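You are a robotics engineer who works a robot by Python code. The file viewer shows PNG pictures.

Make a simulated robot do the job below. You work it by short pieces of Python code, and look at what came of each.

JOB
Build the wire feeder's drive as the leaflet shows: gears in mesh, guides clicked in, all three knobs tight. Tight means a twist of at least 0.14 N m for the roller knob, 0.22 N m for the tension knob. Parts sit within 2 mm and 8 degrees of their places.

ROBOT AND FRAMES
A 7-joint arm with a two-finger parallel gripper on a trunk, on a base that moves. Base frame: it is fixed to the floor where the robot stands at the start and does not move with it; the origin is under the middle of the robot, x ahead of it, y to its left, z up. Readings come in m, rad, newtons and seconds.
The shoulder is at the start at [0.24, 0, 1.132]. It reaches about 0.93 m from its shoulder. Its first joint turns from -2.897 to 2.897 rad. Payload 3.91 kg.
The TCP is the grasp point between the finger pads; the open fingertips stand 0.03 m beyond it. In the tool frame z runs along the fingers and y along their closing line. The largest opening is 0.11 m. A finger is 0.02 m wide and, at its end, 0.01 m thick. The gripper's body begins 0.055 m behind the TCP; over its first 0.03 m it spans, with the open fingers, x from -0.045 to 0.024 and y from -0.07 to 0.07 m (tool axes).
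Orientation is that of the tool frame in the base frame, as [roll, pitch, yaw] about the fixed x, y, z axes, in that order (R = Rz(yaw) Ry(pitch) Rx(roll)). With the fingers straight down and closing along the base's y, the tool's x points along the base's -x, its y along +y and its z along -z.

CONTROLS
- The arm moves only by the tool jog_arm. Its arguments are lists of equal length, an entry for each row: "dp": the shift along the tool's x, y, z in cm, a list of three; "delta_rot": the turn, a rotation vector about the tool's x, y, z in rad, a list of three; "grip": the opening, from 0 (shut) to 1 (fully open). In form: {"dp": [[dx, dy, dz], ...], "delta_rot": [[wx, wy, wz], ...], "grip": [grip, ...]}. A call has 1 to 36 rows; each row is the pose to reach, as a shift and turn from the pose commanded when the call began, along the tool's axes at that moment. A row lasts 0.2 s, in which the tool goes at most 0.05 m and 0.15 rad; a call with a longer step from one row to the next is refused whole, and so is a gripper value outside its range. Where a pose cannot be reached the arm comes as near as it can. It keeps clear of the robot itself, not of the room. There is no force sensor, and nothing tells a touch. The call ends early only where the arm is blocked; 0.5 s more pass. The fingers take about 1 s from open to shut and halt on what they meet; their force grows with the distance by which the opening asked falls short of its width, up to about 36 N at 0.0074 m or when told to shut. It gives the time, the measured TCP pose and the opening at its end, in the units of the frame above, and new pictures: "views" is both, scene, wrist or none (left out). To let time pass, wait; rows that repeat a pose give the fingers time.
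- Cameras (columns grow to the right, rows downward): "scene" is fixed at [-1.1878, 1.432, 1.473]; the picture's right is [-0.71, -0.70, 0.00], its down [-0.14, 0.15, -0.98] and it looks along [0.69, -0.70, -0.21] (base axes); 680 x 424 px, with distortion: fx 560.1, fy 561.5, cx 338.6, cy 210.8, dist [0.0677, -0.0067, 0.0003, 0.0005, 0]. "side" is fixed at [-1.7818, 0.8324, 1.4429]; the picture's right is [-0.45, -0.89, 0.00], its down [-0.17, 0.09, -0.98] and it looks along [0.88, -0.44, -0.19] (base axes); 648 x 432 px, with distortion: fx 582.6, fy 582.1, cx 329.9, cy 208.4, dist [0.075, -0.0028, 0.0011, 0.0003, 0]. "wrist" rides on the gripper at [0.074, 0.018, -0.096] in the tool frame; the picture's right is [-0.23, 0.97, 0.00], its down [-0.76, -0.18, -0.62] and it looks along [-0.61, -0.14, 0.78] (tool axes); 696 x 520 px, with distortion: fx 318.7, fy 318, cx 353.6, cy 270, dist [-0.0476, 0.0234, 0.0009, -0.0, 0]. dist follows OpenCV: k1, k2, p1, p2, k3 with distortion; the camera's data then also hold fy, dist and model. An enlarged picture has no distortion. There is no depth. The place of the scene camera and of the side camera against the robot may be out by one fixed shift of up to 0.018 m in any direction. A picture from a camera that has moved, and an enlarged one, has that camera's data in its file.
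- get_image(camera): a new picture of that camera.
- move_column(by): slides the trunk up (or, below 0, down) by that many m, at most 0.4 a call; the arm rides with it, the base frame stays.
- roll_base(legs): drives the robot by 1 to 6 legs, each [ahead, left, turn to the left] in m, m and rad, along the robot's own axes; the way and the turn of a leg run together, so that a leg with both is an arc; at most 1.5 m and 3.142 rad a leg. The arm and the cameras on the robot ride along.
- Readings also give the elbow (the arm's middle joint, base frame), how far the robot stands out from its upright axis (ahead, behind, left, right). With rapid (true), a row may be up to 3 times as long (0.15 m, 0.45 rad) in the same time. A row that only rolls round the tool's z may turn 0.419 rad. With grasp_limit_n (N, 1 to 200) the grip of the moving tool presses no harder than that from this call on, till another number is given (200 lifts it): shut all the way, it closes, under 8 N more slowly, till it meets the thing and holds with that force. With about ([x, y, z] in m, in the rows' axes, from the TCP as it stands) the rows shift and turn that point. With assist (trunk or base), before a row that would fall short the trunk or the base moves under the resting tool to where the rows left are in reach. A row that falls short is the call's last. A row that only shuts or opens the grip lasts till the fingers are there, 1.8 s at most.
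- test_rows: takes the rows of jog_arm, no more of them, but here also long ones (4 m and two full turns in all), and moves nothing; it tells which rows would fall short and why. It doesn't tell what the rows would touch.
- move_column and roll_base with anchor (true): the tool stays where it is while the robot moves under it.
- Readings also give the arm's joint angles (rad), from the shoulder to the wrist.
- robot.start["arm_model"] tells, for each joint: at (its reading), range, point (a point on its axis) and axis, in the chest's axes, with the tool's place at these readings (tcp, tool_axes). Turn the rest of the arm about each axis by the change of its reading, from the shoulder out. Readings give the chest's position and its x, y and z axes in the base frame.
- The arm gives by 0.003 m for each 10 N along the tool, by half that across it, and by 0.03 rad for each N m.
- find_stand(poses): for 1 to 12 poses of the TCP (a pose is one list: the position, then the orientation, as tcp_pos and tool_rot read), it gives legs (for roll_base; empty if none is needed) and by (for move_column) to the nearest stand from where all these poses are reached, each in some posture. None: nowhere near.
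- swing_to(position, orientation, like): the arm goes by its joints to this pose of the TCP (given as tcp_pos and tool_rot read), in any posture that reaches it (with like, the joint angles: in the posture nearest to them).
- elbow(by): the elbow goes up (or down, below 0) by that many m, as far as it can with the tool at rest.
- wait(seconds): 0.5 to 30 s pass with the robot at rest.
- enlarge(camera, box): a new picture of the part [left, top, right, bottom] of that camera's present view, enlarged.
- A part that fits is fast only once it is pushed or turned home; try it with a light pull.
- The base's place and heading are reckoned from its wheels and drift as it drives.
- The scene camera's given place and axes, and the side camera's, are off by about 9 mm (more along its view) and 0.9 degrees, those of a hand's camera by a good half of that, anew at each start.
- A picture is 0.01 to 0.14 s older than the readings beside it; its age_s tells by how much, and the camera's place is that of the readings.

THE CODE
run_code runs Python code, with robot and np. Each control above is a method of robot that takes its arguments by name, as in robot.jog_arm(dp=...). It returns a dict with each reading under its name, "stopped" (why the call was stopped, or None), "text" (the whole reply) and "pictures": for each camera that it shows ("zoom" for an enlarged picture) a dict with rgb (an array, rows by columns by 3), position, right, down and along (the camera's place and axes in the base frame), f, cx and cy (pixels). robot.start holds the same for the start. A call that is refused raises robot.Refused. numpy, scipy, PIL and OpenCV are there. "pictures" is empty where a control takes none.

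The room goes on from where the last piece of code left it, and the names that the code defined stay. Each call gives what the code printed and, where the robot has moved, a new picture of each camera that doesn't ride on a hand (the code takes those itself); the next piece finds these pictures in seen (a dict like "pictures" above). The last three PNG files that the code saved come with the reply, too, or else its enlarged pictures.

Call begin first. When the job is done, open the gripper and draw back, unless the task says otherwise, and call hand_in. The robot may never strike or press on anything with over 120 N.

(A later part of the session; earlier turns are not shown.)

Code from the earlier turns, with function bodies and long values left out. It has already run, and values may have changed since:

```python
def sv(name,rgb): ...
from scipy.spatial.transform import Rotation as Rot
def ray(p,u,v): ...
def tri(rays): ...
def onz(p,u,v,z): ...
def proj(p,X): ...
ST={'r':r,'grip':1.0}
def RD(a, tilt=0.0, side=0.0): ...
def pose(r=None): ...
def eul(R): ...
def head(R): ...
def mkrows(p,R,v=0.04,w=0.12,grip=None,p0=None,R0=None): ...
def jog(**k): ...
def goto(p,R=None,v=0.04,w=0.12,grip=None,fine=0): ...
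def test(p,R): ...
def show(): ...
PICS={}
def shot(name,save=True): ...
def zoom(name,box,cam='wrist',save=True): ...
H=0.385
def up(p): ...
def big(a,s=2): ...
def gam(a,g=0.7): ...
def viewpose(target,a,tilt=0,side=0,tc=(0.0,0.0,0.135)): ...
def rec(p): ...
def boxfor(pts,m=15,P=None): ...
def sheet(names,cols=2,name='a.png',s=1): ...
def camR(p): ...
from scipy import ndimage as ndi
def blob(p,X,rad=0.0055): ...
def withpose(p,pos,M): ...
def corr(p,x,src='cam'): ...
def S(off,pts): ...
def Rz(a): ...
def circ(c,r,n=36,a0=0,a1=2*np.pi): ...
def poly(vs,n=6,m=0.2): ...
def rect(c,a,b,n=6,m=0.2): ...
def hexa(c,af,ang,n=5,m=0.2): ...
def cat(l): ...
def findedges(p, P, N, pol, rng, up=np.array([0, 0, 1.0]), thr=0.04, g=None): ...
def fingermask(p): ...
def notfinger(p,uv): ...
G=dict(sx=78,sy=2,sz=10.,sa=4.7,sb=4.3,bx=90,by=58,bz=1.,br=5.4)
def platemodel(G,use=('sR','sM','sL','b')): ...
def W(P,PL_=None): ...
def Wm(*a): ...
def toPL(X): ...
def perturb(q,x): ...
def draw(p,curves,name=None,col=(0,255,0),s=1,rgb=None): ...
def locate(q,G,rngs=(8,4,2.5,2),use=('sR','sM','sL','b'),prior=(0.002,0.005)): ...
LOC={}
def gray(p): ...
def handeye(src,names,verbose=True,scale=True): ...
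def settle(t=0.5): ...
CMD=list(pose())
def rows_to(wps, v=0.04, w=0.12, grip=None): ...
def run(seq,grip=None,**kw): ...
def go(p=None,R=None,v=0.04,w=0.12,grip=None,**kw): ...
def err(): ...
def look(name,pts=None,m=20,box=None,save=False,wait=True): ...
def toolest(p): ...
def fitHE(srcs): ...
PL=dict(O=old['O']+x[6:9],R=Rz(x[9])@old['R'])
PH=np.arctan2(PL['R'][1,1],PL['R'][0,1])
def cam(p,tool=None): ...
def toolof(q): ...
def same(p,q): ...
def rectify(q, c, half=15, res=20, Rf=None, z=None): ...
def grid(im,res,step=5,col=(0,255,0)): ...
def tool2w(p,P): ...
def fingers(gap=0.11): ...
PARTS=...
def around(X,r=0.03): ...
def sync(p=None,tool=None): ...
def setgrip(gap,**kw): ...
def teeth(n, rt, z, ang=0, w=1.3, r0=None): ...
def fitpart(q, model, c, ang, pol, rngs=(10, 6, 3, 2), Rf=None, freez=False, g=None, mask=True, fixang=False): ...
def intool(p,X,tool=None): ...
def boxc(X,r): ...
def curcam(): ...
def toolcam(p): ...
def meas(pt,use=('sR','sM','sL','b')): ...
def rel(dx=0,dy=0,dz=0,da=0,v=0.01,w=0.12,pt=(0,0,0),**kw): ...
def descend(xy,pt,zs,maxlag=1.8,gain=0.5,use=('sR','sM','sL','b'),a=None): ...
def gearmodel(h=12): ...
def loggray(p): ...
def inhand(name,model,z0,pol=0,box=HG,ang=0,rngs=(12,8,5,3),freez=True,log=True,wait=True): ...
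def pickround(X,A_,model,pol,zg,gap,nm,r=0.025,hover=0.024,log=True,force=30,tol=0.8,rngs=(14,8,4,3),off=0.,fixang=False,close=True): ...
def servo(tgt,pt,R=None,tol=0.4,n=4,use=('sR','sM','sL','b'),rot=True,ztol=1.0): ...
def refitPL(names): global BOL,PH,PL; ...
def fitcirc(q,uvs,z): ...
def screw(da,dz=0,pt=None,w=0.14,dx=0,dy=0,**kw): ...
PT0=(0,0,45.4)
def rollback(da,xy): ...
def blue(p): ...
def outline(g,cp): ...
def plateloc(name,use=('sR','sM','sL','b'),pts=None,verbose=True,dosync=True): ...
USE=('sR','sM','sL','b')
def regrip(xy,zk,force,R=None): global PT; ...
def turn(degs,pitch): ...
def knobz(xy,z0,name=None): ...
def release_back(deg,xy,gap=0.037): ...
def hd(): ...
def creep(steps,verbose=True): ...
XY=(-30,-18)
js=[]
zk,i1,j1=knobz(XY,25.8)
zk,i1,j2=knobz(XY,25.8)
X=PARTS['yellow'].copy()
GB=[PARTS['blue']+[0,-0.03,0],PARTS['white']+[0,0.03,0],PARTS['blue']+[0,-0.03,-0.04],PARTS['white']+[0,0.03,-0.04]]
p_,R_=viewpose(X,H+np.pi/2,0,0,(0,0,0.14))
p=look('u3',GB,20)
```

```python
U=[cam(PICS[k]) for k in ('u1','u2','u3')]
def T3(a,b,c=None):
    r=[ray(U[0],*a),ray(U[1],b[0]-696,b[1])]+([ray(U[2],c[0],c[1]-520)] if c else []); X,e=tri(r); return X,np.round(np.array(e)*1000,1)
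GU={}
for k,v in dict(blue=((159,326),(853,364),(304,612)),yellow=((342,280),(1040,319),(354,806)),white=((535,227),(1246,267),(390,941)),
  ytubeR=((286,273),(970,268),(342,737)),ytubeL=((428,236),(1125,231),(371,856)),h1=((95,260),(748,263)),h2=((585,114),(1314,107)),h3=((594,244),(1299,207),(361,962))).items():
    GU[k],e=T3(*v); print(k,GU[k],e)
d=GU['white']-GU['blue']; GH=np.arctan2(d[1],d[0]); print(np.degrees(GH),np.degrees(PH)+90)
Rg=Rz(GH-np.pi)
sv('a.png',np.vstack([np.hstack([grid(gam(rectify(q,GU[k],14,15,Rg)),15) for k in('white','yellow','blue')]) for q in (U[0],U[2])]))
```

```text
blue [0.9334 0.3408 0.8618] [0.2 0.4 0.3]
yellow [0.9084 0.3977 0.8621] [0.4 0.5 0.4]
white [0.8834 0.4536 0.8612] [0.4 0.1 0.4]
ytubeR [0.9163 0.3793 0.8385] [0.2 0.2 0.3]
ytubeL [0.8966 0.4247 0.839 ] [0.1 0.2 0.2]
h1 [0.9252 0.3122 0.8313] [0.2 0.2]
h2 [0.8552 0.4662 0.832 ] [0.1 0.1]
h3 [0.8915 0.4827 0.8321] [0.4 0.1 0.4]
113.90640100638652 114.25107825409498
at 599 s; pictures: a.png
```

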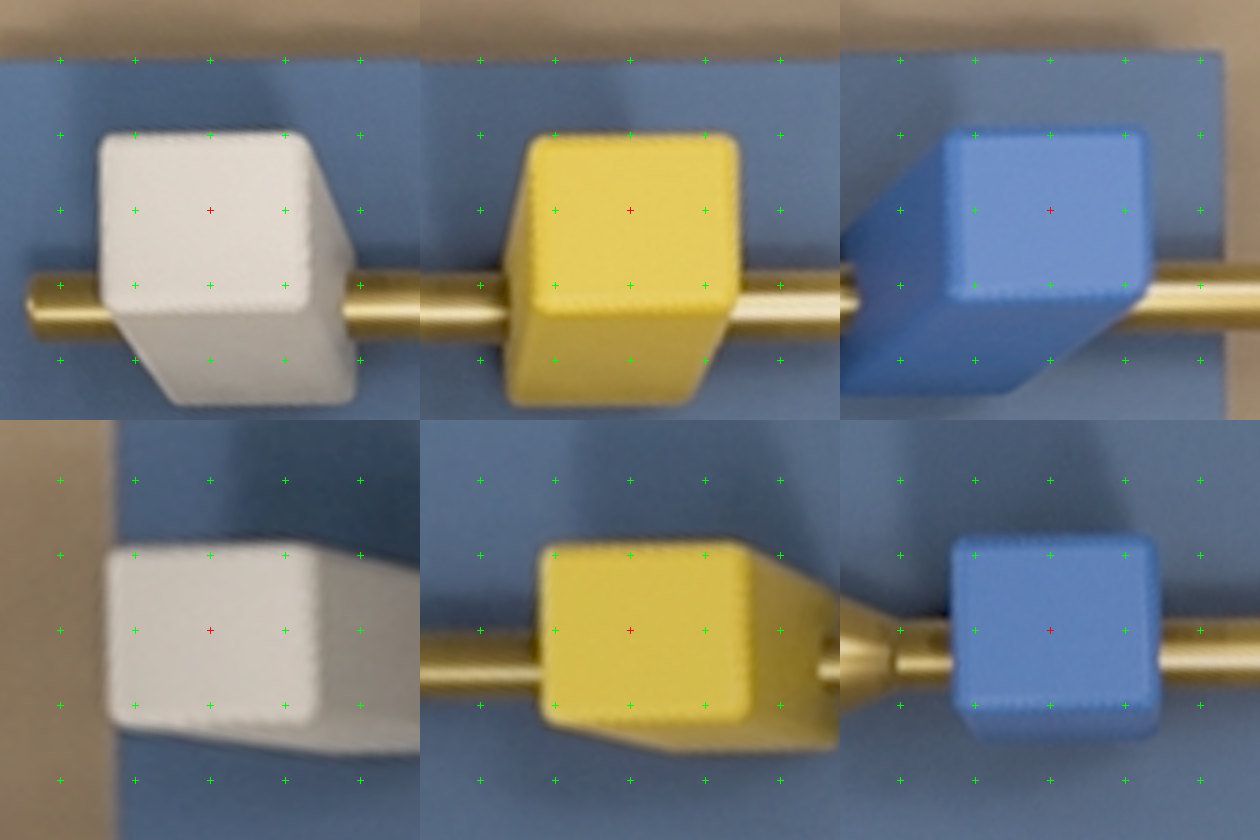

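```python
GD=rect((0,0,0),6.85,5.85,8,0.2)
ZG=0.8615
X=GU['yellow'].copy(); X[2]=ZG
ok,ims,c,a=pickround(X-0.0005*PL['R'][:,1],PH+np.pi/2-0.003,GD,0,0.016,0.028,'y1',r=0.02,hover=0.022,fixang=True,tol=0.6,force=36,rngs=(16,8,4,3))
if ok:
    zt=(toolest(ST['lastpick'])[0][2]-ZG)*1000; print(zt)
    go(CMD[0]+[0,0,0.006],v=0.002); settle(); print(err())
    go(CMD[0]+[0,0,0.012],v=0.003); settle(); print(err())
    go(CMD[0]+[0,0,0.12],v=0.03)
    HU=[290,130,410,270]
    ch,ah,im=inhand('y2',GD,zt,0,box=HU,freez=False); ims.append(im); show()
sheet(ims[-4:])
```

```text
y1 0 [0.9084 0.3974 0.8615] 114.08 (26, 0.42) [-0.18 -1.32 38.34]
y1 1 [0.9075 0.396  0.8615] 114.08 (25, 0.36) [ 1.48  1.71 16.21]
y1 2 [0.9078 0.3963 0.8615] 114.08 (21, 0.55) [-0.47  0.08 16.72]
t 606.2 tcp [0.9077 0.3953 0.8783] head 1.9956 z [-0.0041  0.0003 -1.    ] gap 0.0108 q [0.625, 1.574, -1.777, 1.719, 1.548, -1.365, -0.506] elbow [0.847, 0.0494, 1.1575] trunk [-0.678, 0.005]
16.71739510807624
(array([ 0.0628,  0.2697, -0.6174]), array([-2.4004, -0.7973,  8.5569]))
(array([ 0.4628,  1.0697, -0.4174]), array([-2.4004, -0.7973,  8.5569]))
y2 in tool [-0.07  0.28 16.72] angle 1.85 (20, 0.38)
t 611.4 tcp [0.9069 0.3958 1.0167] head 1.9976 z [-0.0036  0.0017 -1.    ] gap 0.0108 q [0.649, 1.758, -1.583, 1.737, 1.758, -1.525, -0.522] elbow [0.8351, 0.041, 1.2311] trunk [-0.678, 0.005]
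at 611 s; pictures: scene, side, a.png
```

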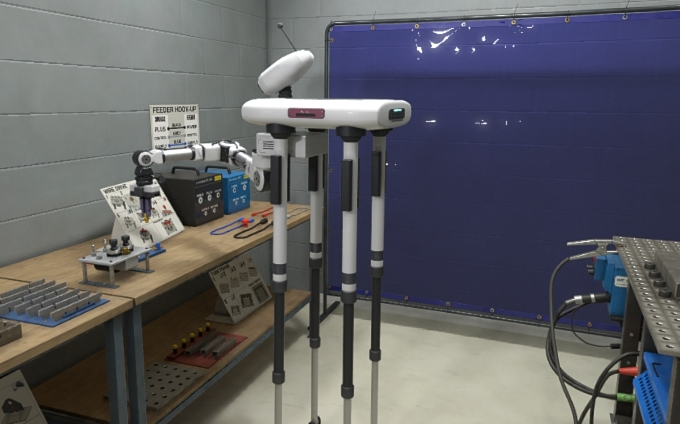

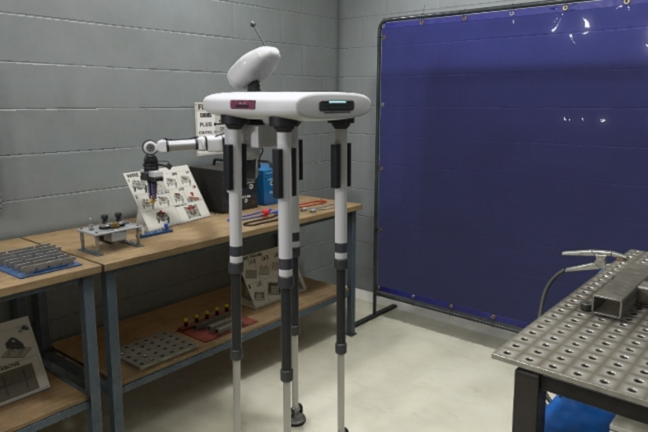

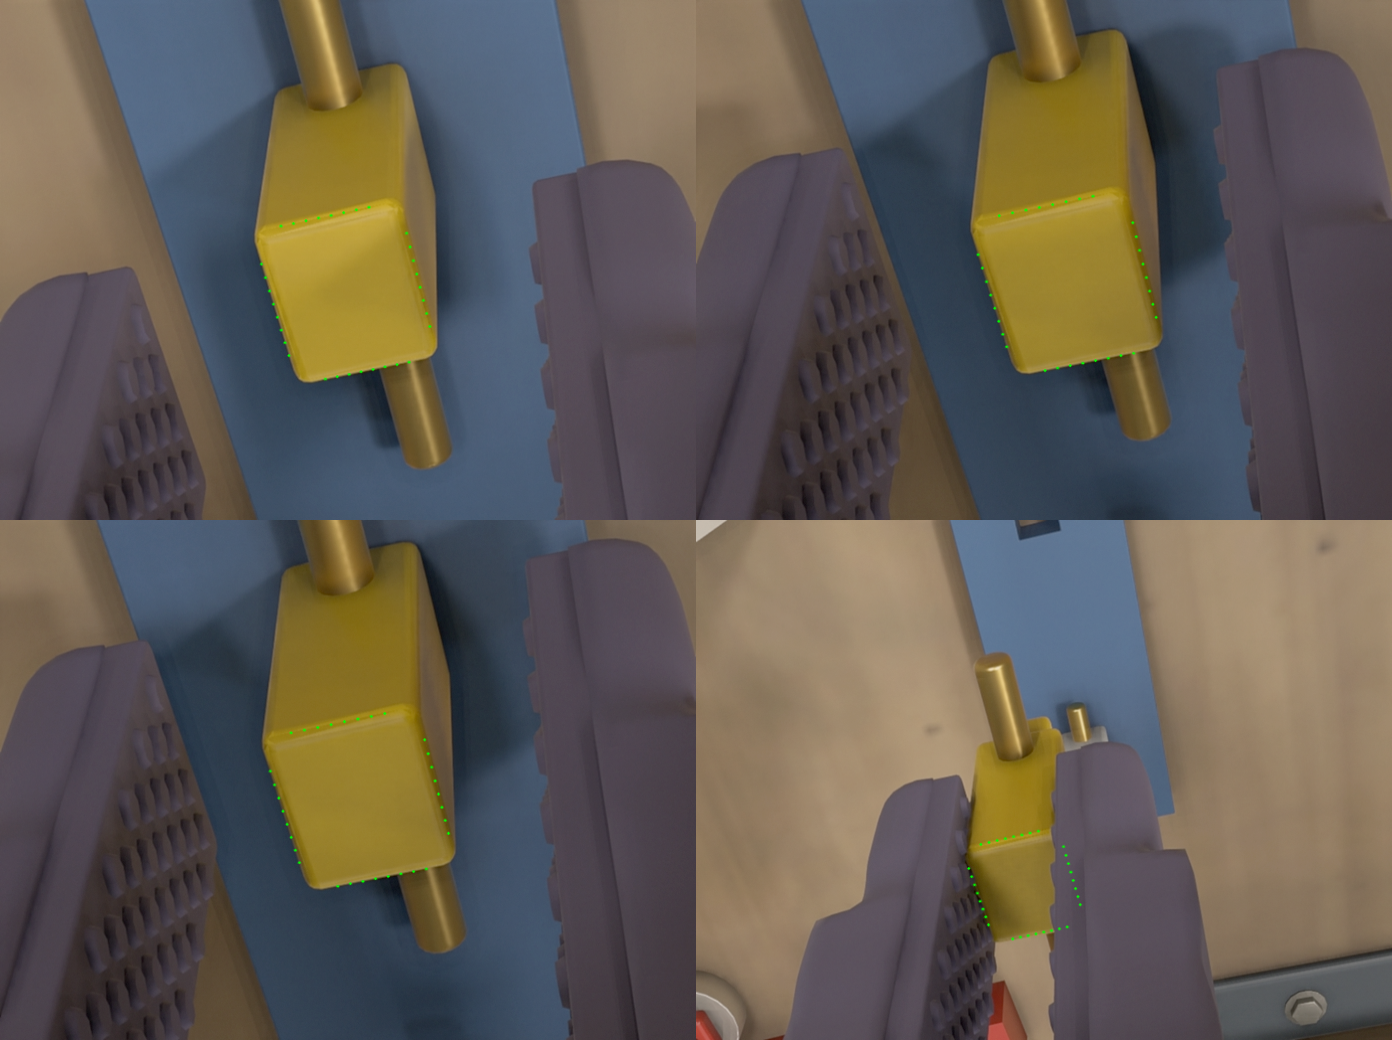

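```python
p=look('y3',box=[315,150,395,255],wait=False); q=toolcam(p)
def guidecurves(x,zt,peg=10):
    def R_(a,b,z): return poly([(x+a,-b,z),(x+a,b,z),(x-a,b,z),(x-a,-b,z)],8,0.0)[0]/1000
    return [R_(7,6,zt),R_(7,6,zt+30)[:8],R_(5,4,zt+30+peg)[:8]]
sheet([gam(p['rgb']),draw(q,guidecurves(-0.3,16.7),rgb=gam(p['rgb']))],s=1)
r=robot.enlarge(camera='scene',box=[120,185,180,235]); sv('b.png',r['pictures']['zoom']['rgb'])
```

```text
at 611 s; pictures: a.png, b.png
```

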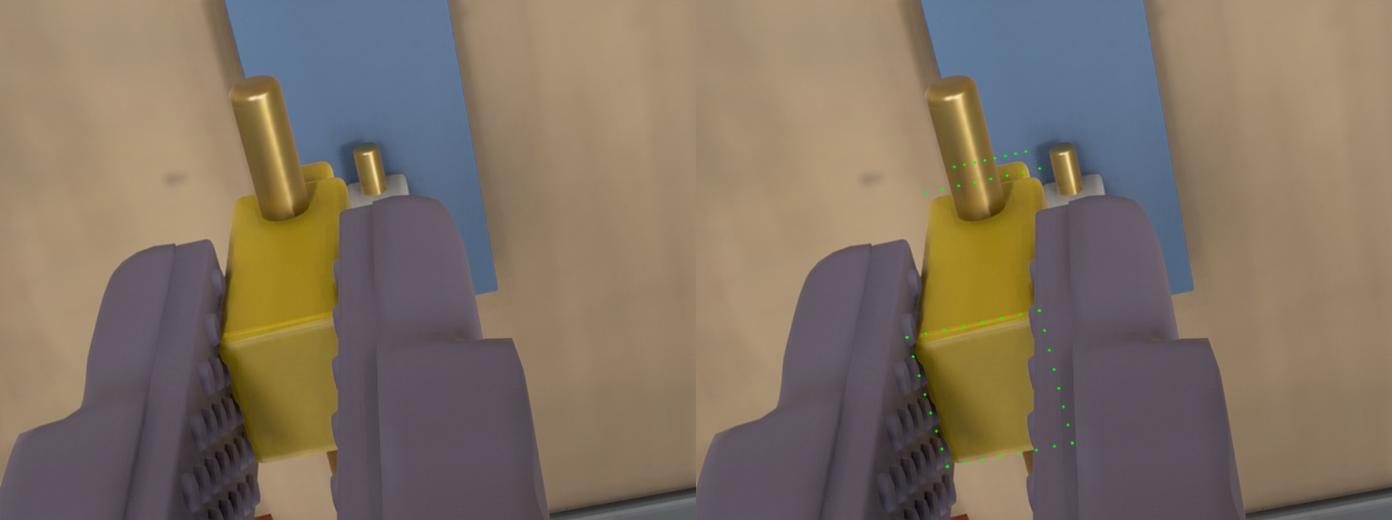

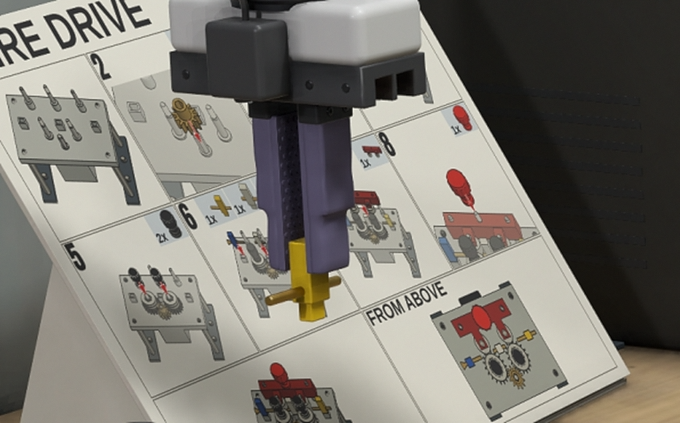

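```python
def edgepos(q,x0,z,ys,pol=0,rg=14,g=None):
    # x (tool mm) of an edge running along tool y at height z
    P=np.array([[x0,y,z] for y in ys])/1000; N=np.tile([1.,0,0],(len(ys),1))
    e,n,ok=findedges(q,P,N,pol,rg,thr=0.01,g=g)
    xs=[]
    for (u,v) in e[ok]:
        o,d=ray(q,u,v); xs.append((o+d*(z/1000-o[2])/d[2])[0]*1000)
    return np.round(xs,2)
def yel(p): x=p['rgb'].astype(float); return ndi.gaussian_filter((x[...,0]-x[...,2])/100,1)
for nme in ('y12','y3'):
    q=toolcam(PICS[nme]); g=yel(q)
    print(nme,'far top',edgepos(q,-7.3,16.7,[-4,-3,-2,-1,0],-0,g=g),'near bottom',edgepos(q,6,46.7,[3,3.5,4,4.5,-3.5,-4,-4.5],-1,g=g))
print('peg',edgepos(q,3.7,56.7,[1.5,2,2.5,3],-1,g=g,rg=8))
print(PL['R'].T@Rot.from_matrix(toolest(PICS['y12'])[1]@RD(PH+np.pi/2).T).as_rotvec())
```

```text
y12 far top [-7.31 -7.26 -7.28 -7.24 -7.26] near bottom [6.02 6.02 6.   5.98 5.93 5.94 5.94]
y3 far top [-7.24 -7.24 -7.23 -7.22 -7.22] near bottom [5.82 5.85 5.94 5.94 5.93]
peg [3.76 3.76 3.77 3.75]
[-0.0033  0.0045 -0.007 ]
at 611 s; pictures: none, as the robot has not moved
```

```python
PT=(-0.55,0.05,56.7)
RG=RD(PH+np.pi/2)
go([0.84,0.47,1.05],RG); go(Wm(78,2,125),RG)
p,q=plateloc('i14'); im=draw(q,[W(platemodel(G)[0])])
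go(Wm(78,2,24)-RG@np.array(PT)/1000,RG,v=0.012)
USE=('sM','sL','b')
servo(np.array([78,2,15.]),PT,RG,tol=0.3,n=6,use=USE)
q=LOC[ST['last']][0]; z=same(look('hb',box=[300,130,410,240],wait=False),q)
sheet([im,draw(q,[W(platemodel(G)[0])]),draw(z,[W(platemodel(G)[0])],rgb=gam(z['rgb']))])
```

```text
i14 tcp in plate [ 78.38   0.16 124.66] rot mrad [   5.6   -1.7 1576.3] n 64 med 0.17 | vs reading [ 0.1 -0.2  1.1] [ 0.5 -0.1 -1.3] | vs cmd [ 0.4 -1.8 -0.3]
  pt [78.13  2.74 20.91] err [0.13 0.74 5.91] rot [-4.2 -2.  -3.1] n 40
  pt [77.75  3.17 15.18] err [-0.25  1.17  0.18] rot [-11.3 -37.4  -0.5] n 46
  pt [77.91  2.36 16.  ] err [-0.09  0.36  1.  ] rot [10.9 32.2 -2.8] n 40
  pt [77.56  1.94 14.25] err [-0.44 -0.06 -0.75] rot [ -7.8 -28.6   2.5] n 46
  pt [77.44  2.75 14.96] err [-0.56  0.75 -0.04] rot [ -2.7 -39.2   4.5] n 46
  pt [79.63  1.83 15.74] err [ 1.63 -0.17  0.74] rot [12.3 65.8  0.9] n 40
  pt [77.44  2.52 14.94] err [-0.56  0.52 -0.06] rot [ -8.8 -37.6  -1.1] n 46
at 622 s; pictures: scene, side, a.png
```

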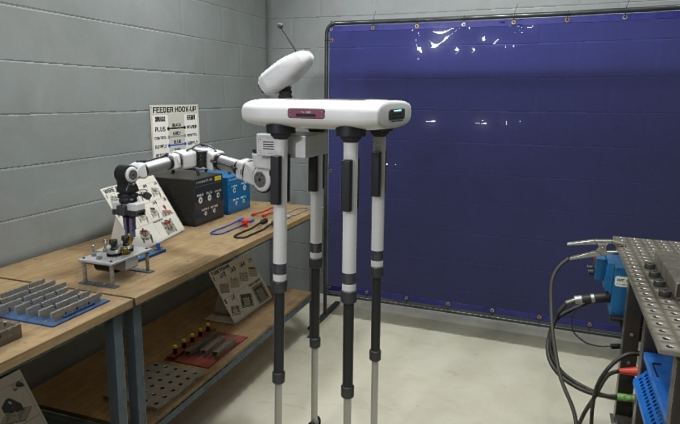

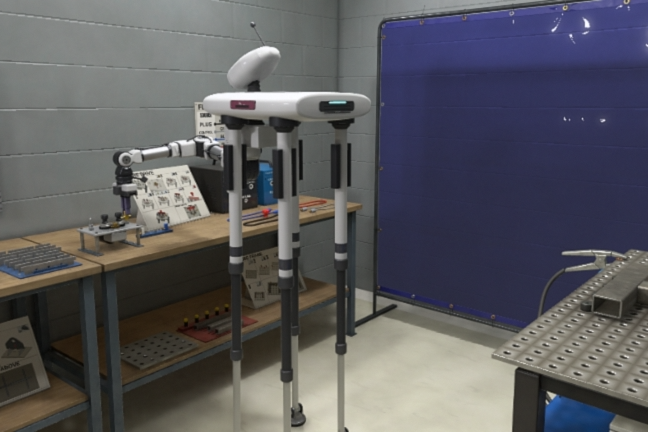

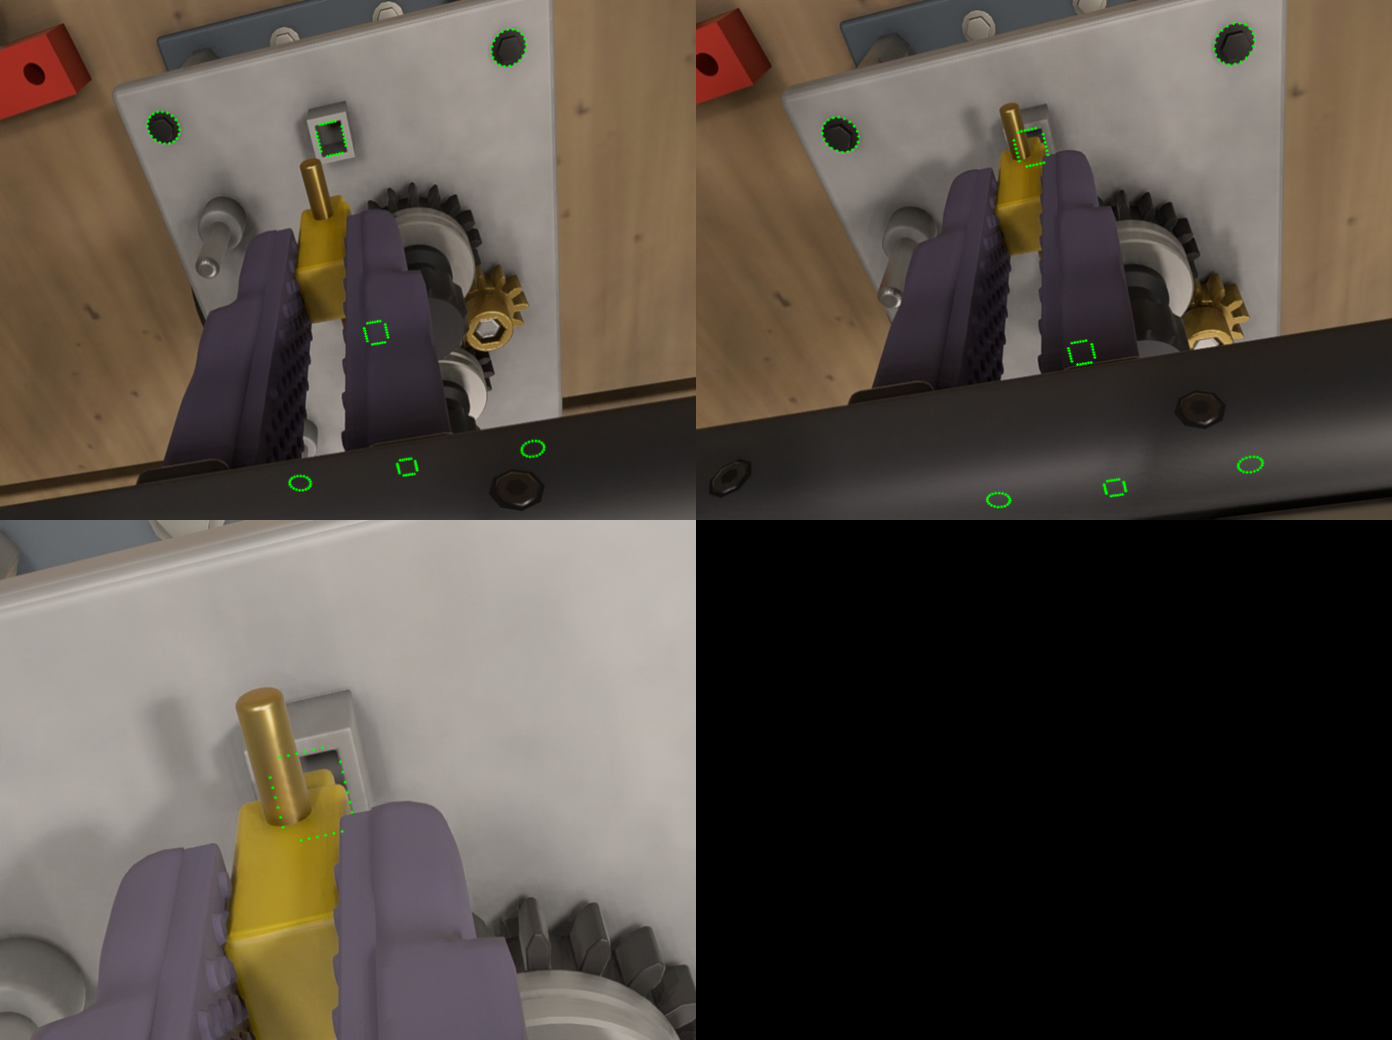

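```python
def bodyfree(q,P):
    c=(P-q['position'])@camR(q); u=318.7*c[:,0]/c[:,2]+353.6; v=318*c[:,1]/c[:,2]+270
    return (v<337-(u-100)*72/505-8)&(c[:,2]>0)
def locate(q,G,rngs=(8,4,2.5,2),use=('sR','sM','sL','b'),prior=(0.002,0.005)):
    gray(q);fingermask(q)
    P,N=platemodel(G,use); P=W(P);N=N@PL['R'].T; x=np.zeros(6); pr=np.r_[[prior[0]]*3,[prior[1]]*3]
    for rg in rngs:
        c=perturb(q,x); e,n,ok=findedges(c,P,N,1,rg); ok&=notfinger(q,e)&bodyfree(c,P)
        f=lambda x:((proj(perturb(q,x),P[ok])-e[ok])*n[ok]).sum(1); sc=max(0.4,rg/5)
        for it in range(6):
            r=f(x); J=np.stack([(f(x+np.eye(6)[k]*1e-6)-r)/1e-6 for k in range(6)],1); w=1/(1+(r/sc)**2)/(max(sc,0.6))**2
            x=x-np.linalg.solve(J.T@(J*w[:,None])+np.diag(1/pr**2),J.T@(w*r)+x/pr**2)
    return perturb(q,x),(e,n,ok),np.median(np.abs(f(x)))
rel(dz=4)
p,q=plateloc('i15',USE); print(pose()[1][:,2])
ST['fresh']=ST['r']['time']; ST['last']='i15'
servo(np.array([78,2,15.]),PT,RG,tol=0.3,n=6,use=USE)
q=LOC[ST['last']][0]; z=same(look('hb',box=[300,130,410,240],wait=False),q); print(pose()[1][:,2])
sheet([draw(q,[W(platemodel(G)[0])]),draw(z,[W(platemodel(G)[0])],rgb=gam(z['rgb']))])
```

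```text
i15 tcp in plate [78.94  2.54 76.03] rot mrad [   3.5    6.9 1567.2] n 40 med 0.20 | vs reading [0.4 0.4 0.1] [ 0.  -0.1 -0.3] | vs cmd [ 3.1 -0.5  0.4]
[-0.0043  0.0057 -1.    ]
  pt [78.02  2.37 19.34] err [0.02 0.37 4.34] rot [-2.2  6.6 -3.6] n 40
  pt [77.59  1.15 15.19] err [-0.41 -0.85  0.19] rot [ 0.6 -1.9 -2.8] n 40
  pt [78.59  1.47 15.16] err [ 0.59 -0.53  0.16] rot [ 1.6 -2.5 -3.4] n 40
  pt [78.55  1.46 15.14] err [ 0.55 -0.54  0.14] rot [ 1.7 -2.5 -3.4] n 40
  pt [78.19  2.41 15.11] err [0.19 0.41 0.11] rot [ 2.6 -3.  -4.1] n 40
  pt [77.22  2.04 15.05] err [-0.78  0.04  0.05] rot [ 1.  -3.4 -3.3] n 40
  pt [78.2   2.33 14.98] err [ 0.2   0.33 -0.02] rot [ 1.4 -2.5 -3.4] n 40
[ 0.0027 -0.0021 -1.    ]
at 629 s; pictures: scene, side, a.png
```

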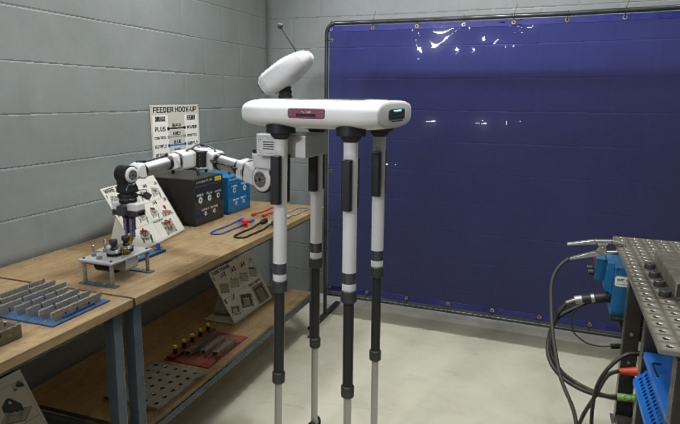

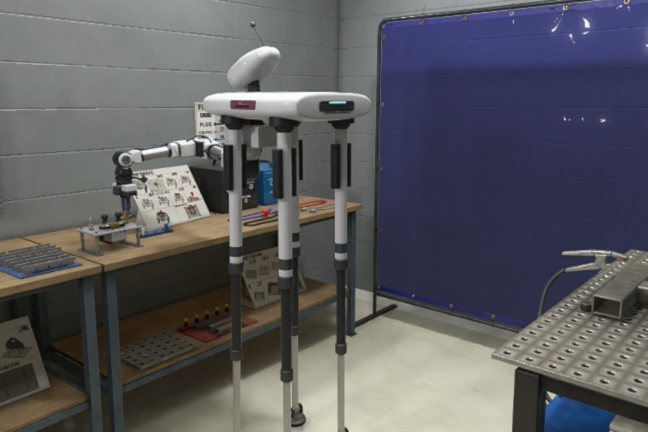

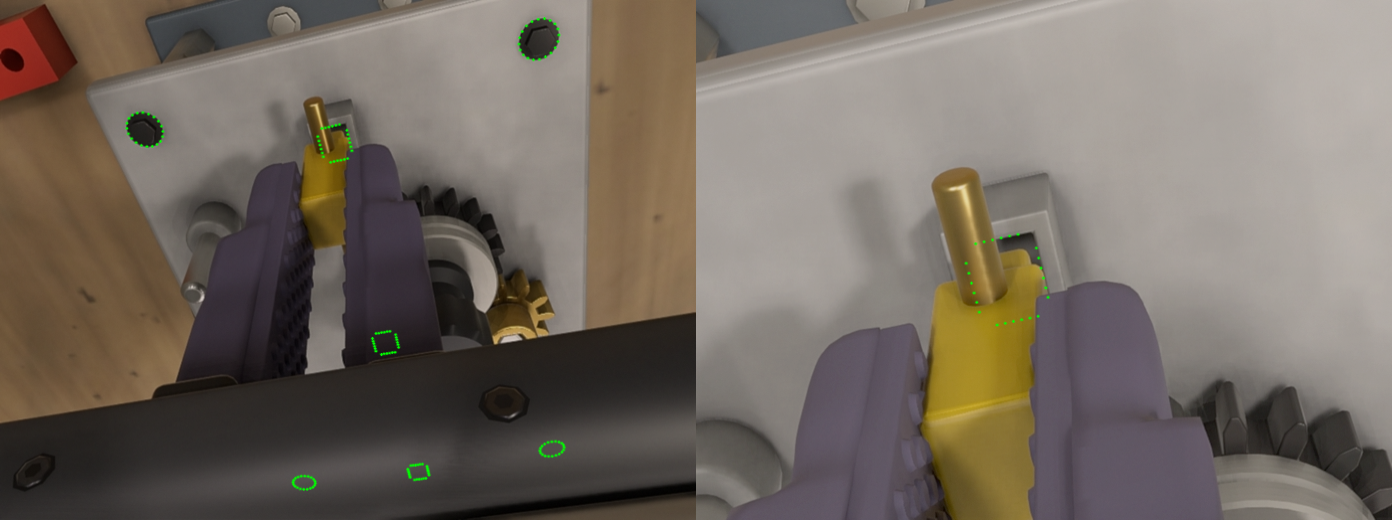

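```python
res_=descend((78,2),PT,[13,11.5,10,8,6,4,2.3],maxlag=1.8,use=USE)
q=LOC[ST['last']][0]; z=same(look('hb',box=[300,130,410,240],wait=False),q)
sv('a.png',draw(z,[W(platemodel(G)[0])],rgb=gam(z['rgb'])))
```

```text
pt [78.15  2.31 12.84] lag [ 0.04  0.15 -0.16] rot [ 0.7 -0.1 -0.1] n 40 rd [-0.1 -0.4 -0.3] gap 0.0108
  pt [77.23  1.98 10.74] lag [-0.8  -0.03 -0.76] rot [ 0.5  0.3 -0.1] n 40 rd [ 0.9  0.7 -0.1] gap 0.0108
  pt [78.2   1.53 10.17] lag [-0.22 -0.49  0.17] rot [ 0.1 -0.  -0.1] n 40 rd [ 0.4 -0.3  0.2] gap 0.0108
  pt [77.79  1.85  8.21] lag [-0.53 -0.4   0.21] rot [1.  0.6 0.6] n 40 rd [ 1.8  0.1 -0.3] gap 0.0108
  pt [77.81  1.84  5.62] lag [-0.61 -0.49 -0.38] rot [-0.1 -0.6  0.5] n 40 rd [ 0.6  0.5 -0.3] gap 0.0108
  pt [77.85  2.26  3.65] lag [-0.67 -0.15 -0.35] rot [-1.5  2.4  0.4] n 40 rd [-0.1  0.7  0. ] gap 0.0108
  pt [77.62  2.01  1.97] lag [-0.98 -0.27 -0.33] rot [-1.9  6.2  0.7] n 40 rd [ 0.4 -0.4 -0.2] gap 0.0108
at 637 s; pictures: scene, side, a.png
```

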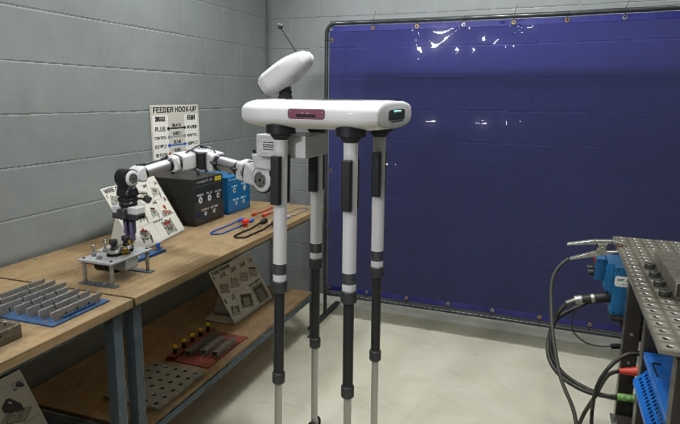

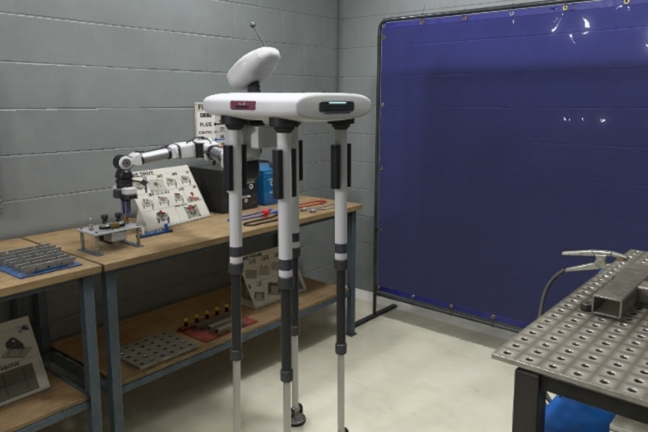

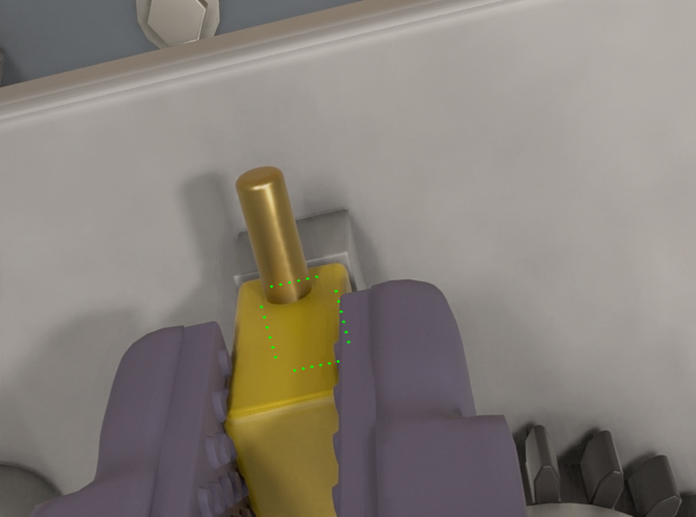

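```python
def farTop():
    p=look('ft',box=[315,150,395,255],wait=False); q=toolcam(p); return np.median(edgepos(q,-7.3,16.7,[-4,-3,-2,-1,0],0,g=gray(q),rg=20))
for i in range(6):
    r=rel(dz=-1.5,v=0.002); a,lag=meas(PT,USE)
    if r['stopped']: break
q=LOC[ST['last']][0]; z=same(look('hb2',box=[300,130,410,240],wait=False),q)
sheet([gam(PICS['hb']['rgb']),gam(z['rgb'])])
```

```text
pt [77.62  2.02  1.97] lag [-0.97 -0.26  1.17] rot [-1.7  6.4  0.8] n 40 rd [ 0.4 -0.4 -0.2] gap 0.0108
  pt [77.65  2.04  2.04] lag [-0.95 -0.24  2.74] rot [-0.4  6.5  0.5] n 40 rd [ 0.4 -0.3 -0.2] gap 0.0108
  pt [77.65  2.04  2.05] lag [-0.94 -0.24  4.25] rot [-0.2  6.6  0.4] n 40 rd [ 0.4 -0.3 -0.3] gap 0.0108
  pt [77.64  2.06  1.99] lag [-0.95 -0.22  5.69] rot [0.1 6.6 0.5] n 40 rd [ 0.4 -0.4 -0.2] gap 0.0108
  pt [77.63  2.08  1.93] lag [-0.96 -0.2   7.13] rot [0.6 6.6 0.6] n 40 rd [ 0.4 -0.4 -0.2] gap 0.0108
  pt [77.65  2.11  1.91] lag [-0.95 -0.17  8.61] rot [ 2.4  5.5 -0.5] n 40 rd [ 0.1 -0.7  0.1] gap 0.0108
at 643 s; pictures: scene, side, a.png
```

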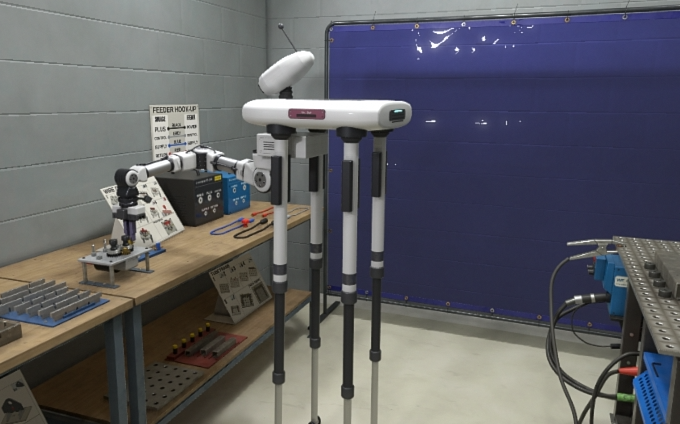

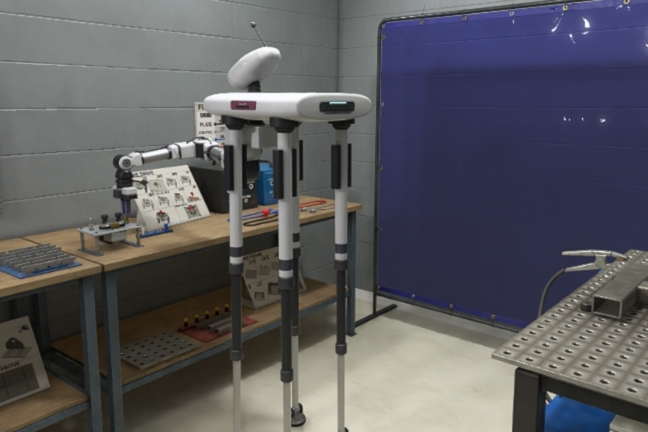

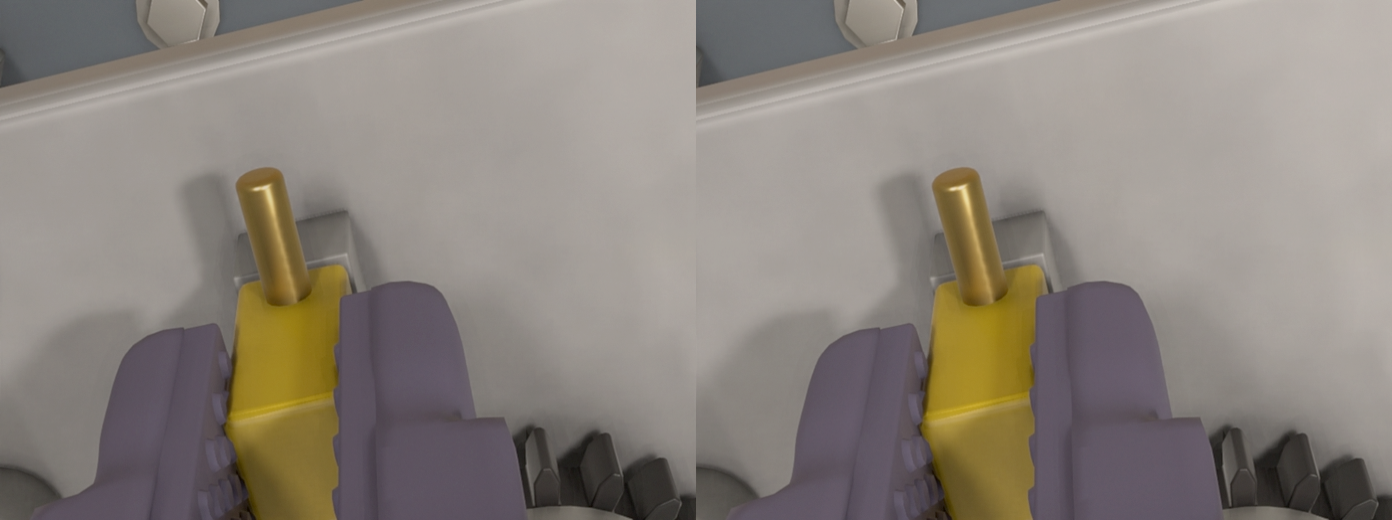

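```python
rel(dz=8.3,v=0.003); a,lag=meas(PT,USE)
for i in range(2):
    rel(dz=1.2,v=0.002); a,lag=meas(PT,USE)
```

```text
pt [77.67  2.1   1.93] lag [-0.93 -0.18  0.33] rot [ 0.7  5.1 -0.4] n 40 rd [ 0.  -0.6  0.1] gap 0.0108
  pt [77.65  2.11  1.93] lag [-0.94 -0.17 -0.87] rot [-1.   5.2  0.3] n 40 rd [0.7 0.3 0.2] gap 0.0108
  pt [77.66  2.1   1.95] lag [-0.94 -0.18 -2.05] rot [-1.2  5.3  0.4] n 40 rd [0.7 0.4 0.2] gap 0.0108
at 646 s; pictures: scene, side, 1257_zoom.png, 1260_zoom.png, 1263_zoom.png
```

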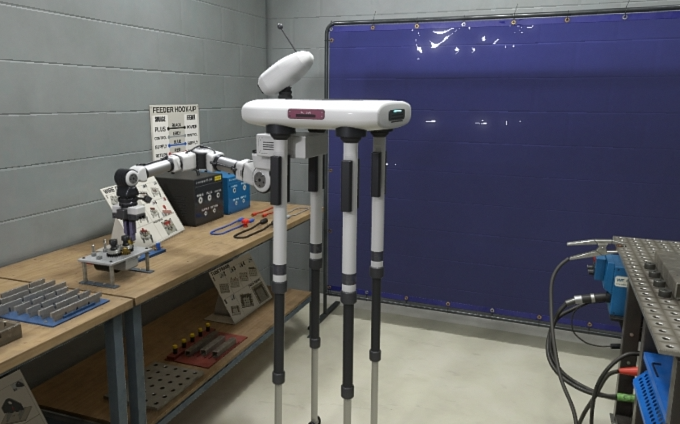

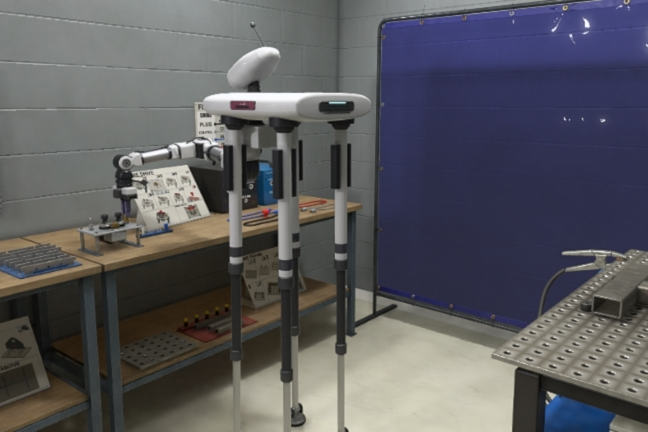

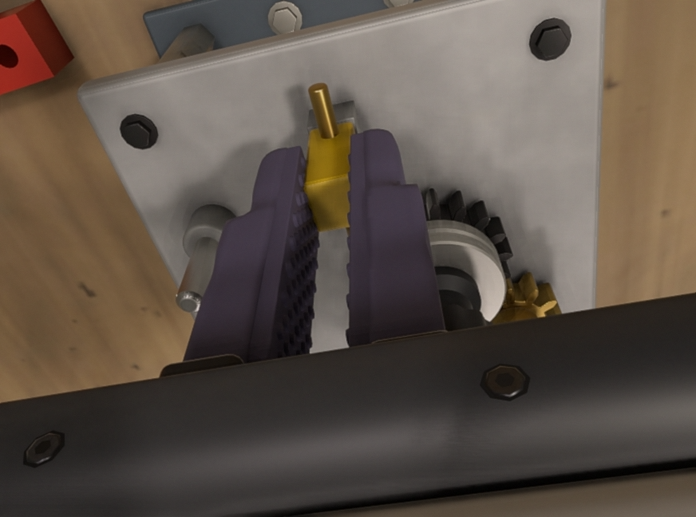

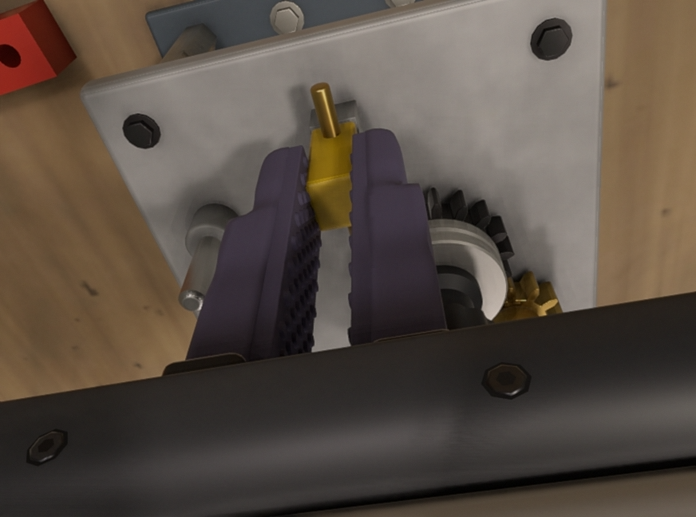

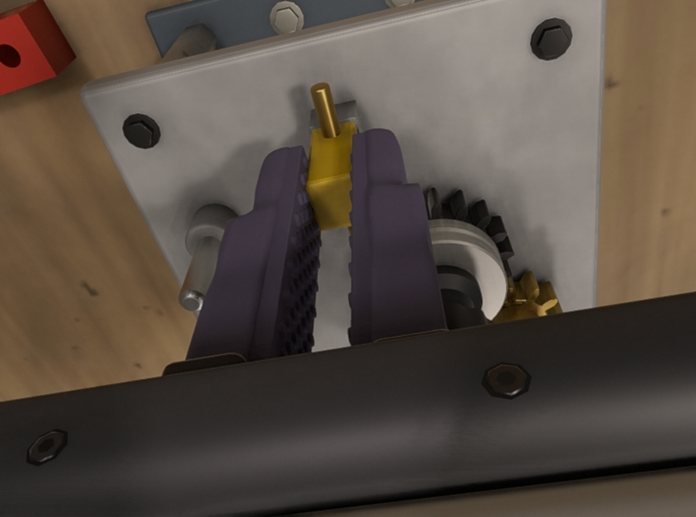

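```python
rel(dz=1.0,v=0.002); a,lag=meas(PT,USE)
rel(dz=-8,v=0.002); a,lag=meas(PT,USE)
rel(dz=lag[2],dx=lag[0]*0.5,v=0.003); setgrip(0.022); rel(dz=25); rel(dz=45,v=0.03)
p,q=plateloc('i16',USE); z=same(look('pz',around(Wm(78,2,27),0.03),5,wait=False),q)
im0=draw(z,[W(rect((78,2,42),7,6,8,0)[0]/1000)],rgb=gam(z['rgb']))
def pickguide(k,nm):
    global PT
    go([0.84,0.47,1.05],RG); X=GU[k].copy(); X[2]=ZG; X=X-0.0005*PL['R'][:,1]+0.0008*PL['R'][:,0]
    go(X+[0,0,0.12],RG)
    ok,ims,c,a=pickround(X,PH+np.pi/2-0.003,GD,0,0.016,0.028,nm,r=0.02,hover=0.022,fixang=True,tol=0.6,force=36,rngs=(16,8,4,3))
    if ok:
        zt=(toolest(ST['lastpick'])[0][2]-ZG)*1000; print('zt',zt)
        go(CMD[0]+[0,0,0.018],v=0.003); go(CMD[0]+[0,0,0.12],v=0.03)
        p=look(nm+'h',box=[315,150,395,255]); q=toolcam(p); show()
        print('far top',edgepos(q,-7,zt,[-4,-3,-2,-1,0],0,rg=20),'near bottom',edgepos(q,6.3,zt+30,[3,3.5,4,4.5,-3.5,-4,-4.5],0,rg=14))
        ims.append(draw(q,guidecurves(0,zt),rgb=gam(p['rgb']))); return ims,zt
    return ims,None
ims,zt=pickguide('white','wh')
sheet([im0]+ims[-3:])
```

```text
pt [77.66  2.09  1.95] lag [-0.93 -0.19 -3.05] rot [-1.3  5.3  0.4] n 40 rd [0.7 0.4 0.2] gap 0.0108
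  pt [77.67  2.08  1.93] lag [-0.92 -0.2   4.93] rot [ 0.7  4.8 -0.4] n 40 rd [0.6 0.4 0.2] gap 0.0108
i16 tcp in plate [ 77.87   1.18 128.42] rot mrad [   2.    -1.  1567.1] n 48 med 0.15 | vs reading [ 0.5 -0.7  0. ] [-0.4 -0.1 -0.6] | vs cmd [-0.7 -1.1 -0.2]
wh 0 [0.8823 0.4516 0.8615] 114.08 (30, 1.15) [-1.48  1.9  38.29]
wh 1 [0.8826 0.4528 0.8615] 114.08 (29, 1.19) [ 0.06 -0.19 16.27]
t 659.5 tcp [0.8826 0.4534 0.8784] head 1.9816 z [ 0.0033  0.0014 -1.    ] gap 0.0107 q [0.478, 1.571, -1.785, 1.66, 1.548, -1.356, -0.403] elbow [0.8496, 0.0992, 1.1597] trunk [-0.682, 0.0]
zt 16.26608396298501
t 662.9 tcp [0.8816 0.4536 1.0152] head 1.9816 z [ 0.0015  0.0006 -1.    ] gap 0.0107 q [0.501, 1.745, -1.595, 1.679, 1.74, -1.527, -0.417] elbow [0.8436, 0.0944, 1.2307] trunk [-0.682, 0.0]
far top [-7.16 -7.16 -7.16 -7.14 -7.14] near bottom [6.47 6.02 5.92 7.78 6.04 6.12 6.12]
at 663 s; pictures: scene, side, a.png
```

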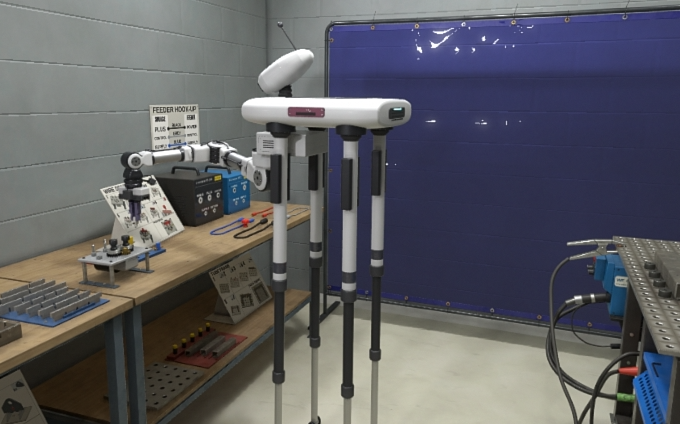

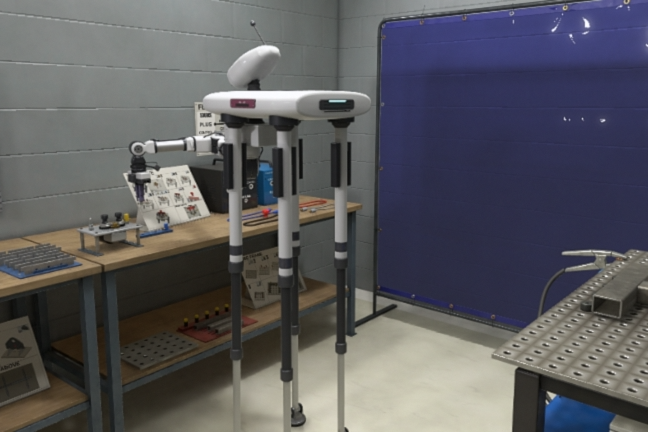

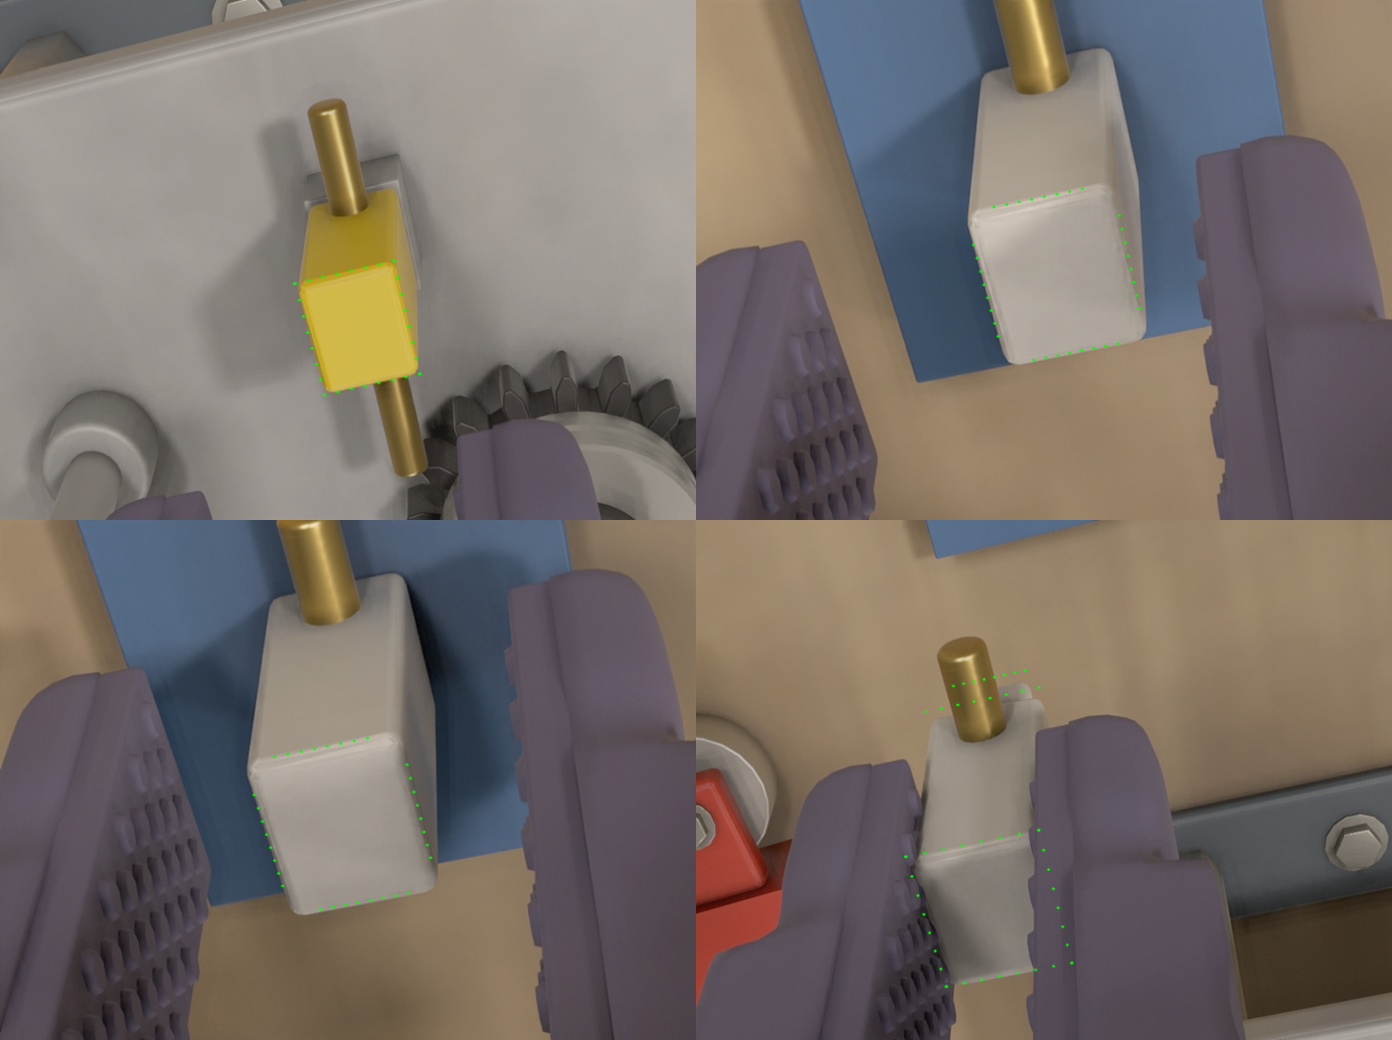

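```python
PT=(-0.15,0.05,56.3)
go([0.84,0.47,1.06],RG); go(Wm(0,2,145),RG)
USE=('sM','sL','b')
p,q=plateloc('i17',USE); im=draw(q,[W(platemodel(G)[0])])
go(Wm(0,2,40)-RG@np.array(PT)/1000,RG,v=0.012)
p,q=plateloc('i18',USE); im2=draw(q,[W(platemodel(G)[0])])
sheet([im,im2])
```

```text
i17 tcp in plate [ -1.82   2.17 146.58] rot mrad [   3.2   -0.  1565.6] n 64 med 0.14 | vs reading [-0.1 -0.3  0.7] [ 0.  -0.   0.4] | vs cmd [-1.8  0.2  1.6]
i18 tcp in plate [ 2.01  2.65 94.45] rot mrad [   1.1    0.4 1573.4] n 60 med 0.16 | vs reading [0.4 0.2 0. ] [ 0.1 -0.1 -1.2] | vs cmd [ 1.9  0.6 -1.8]
at 668 s; pictures: scene, side, a.png
```

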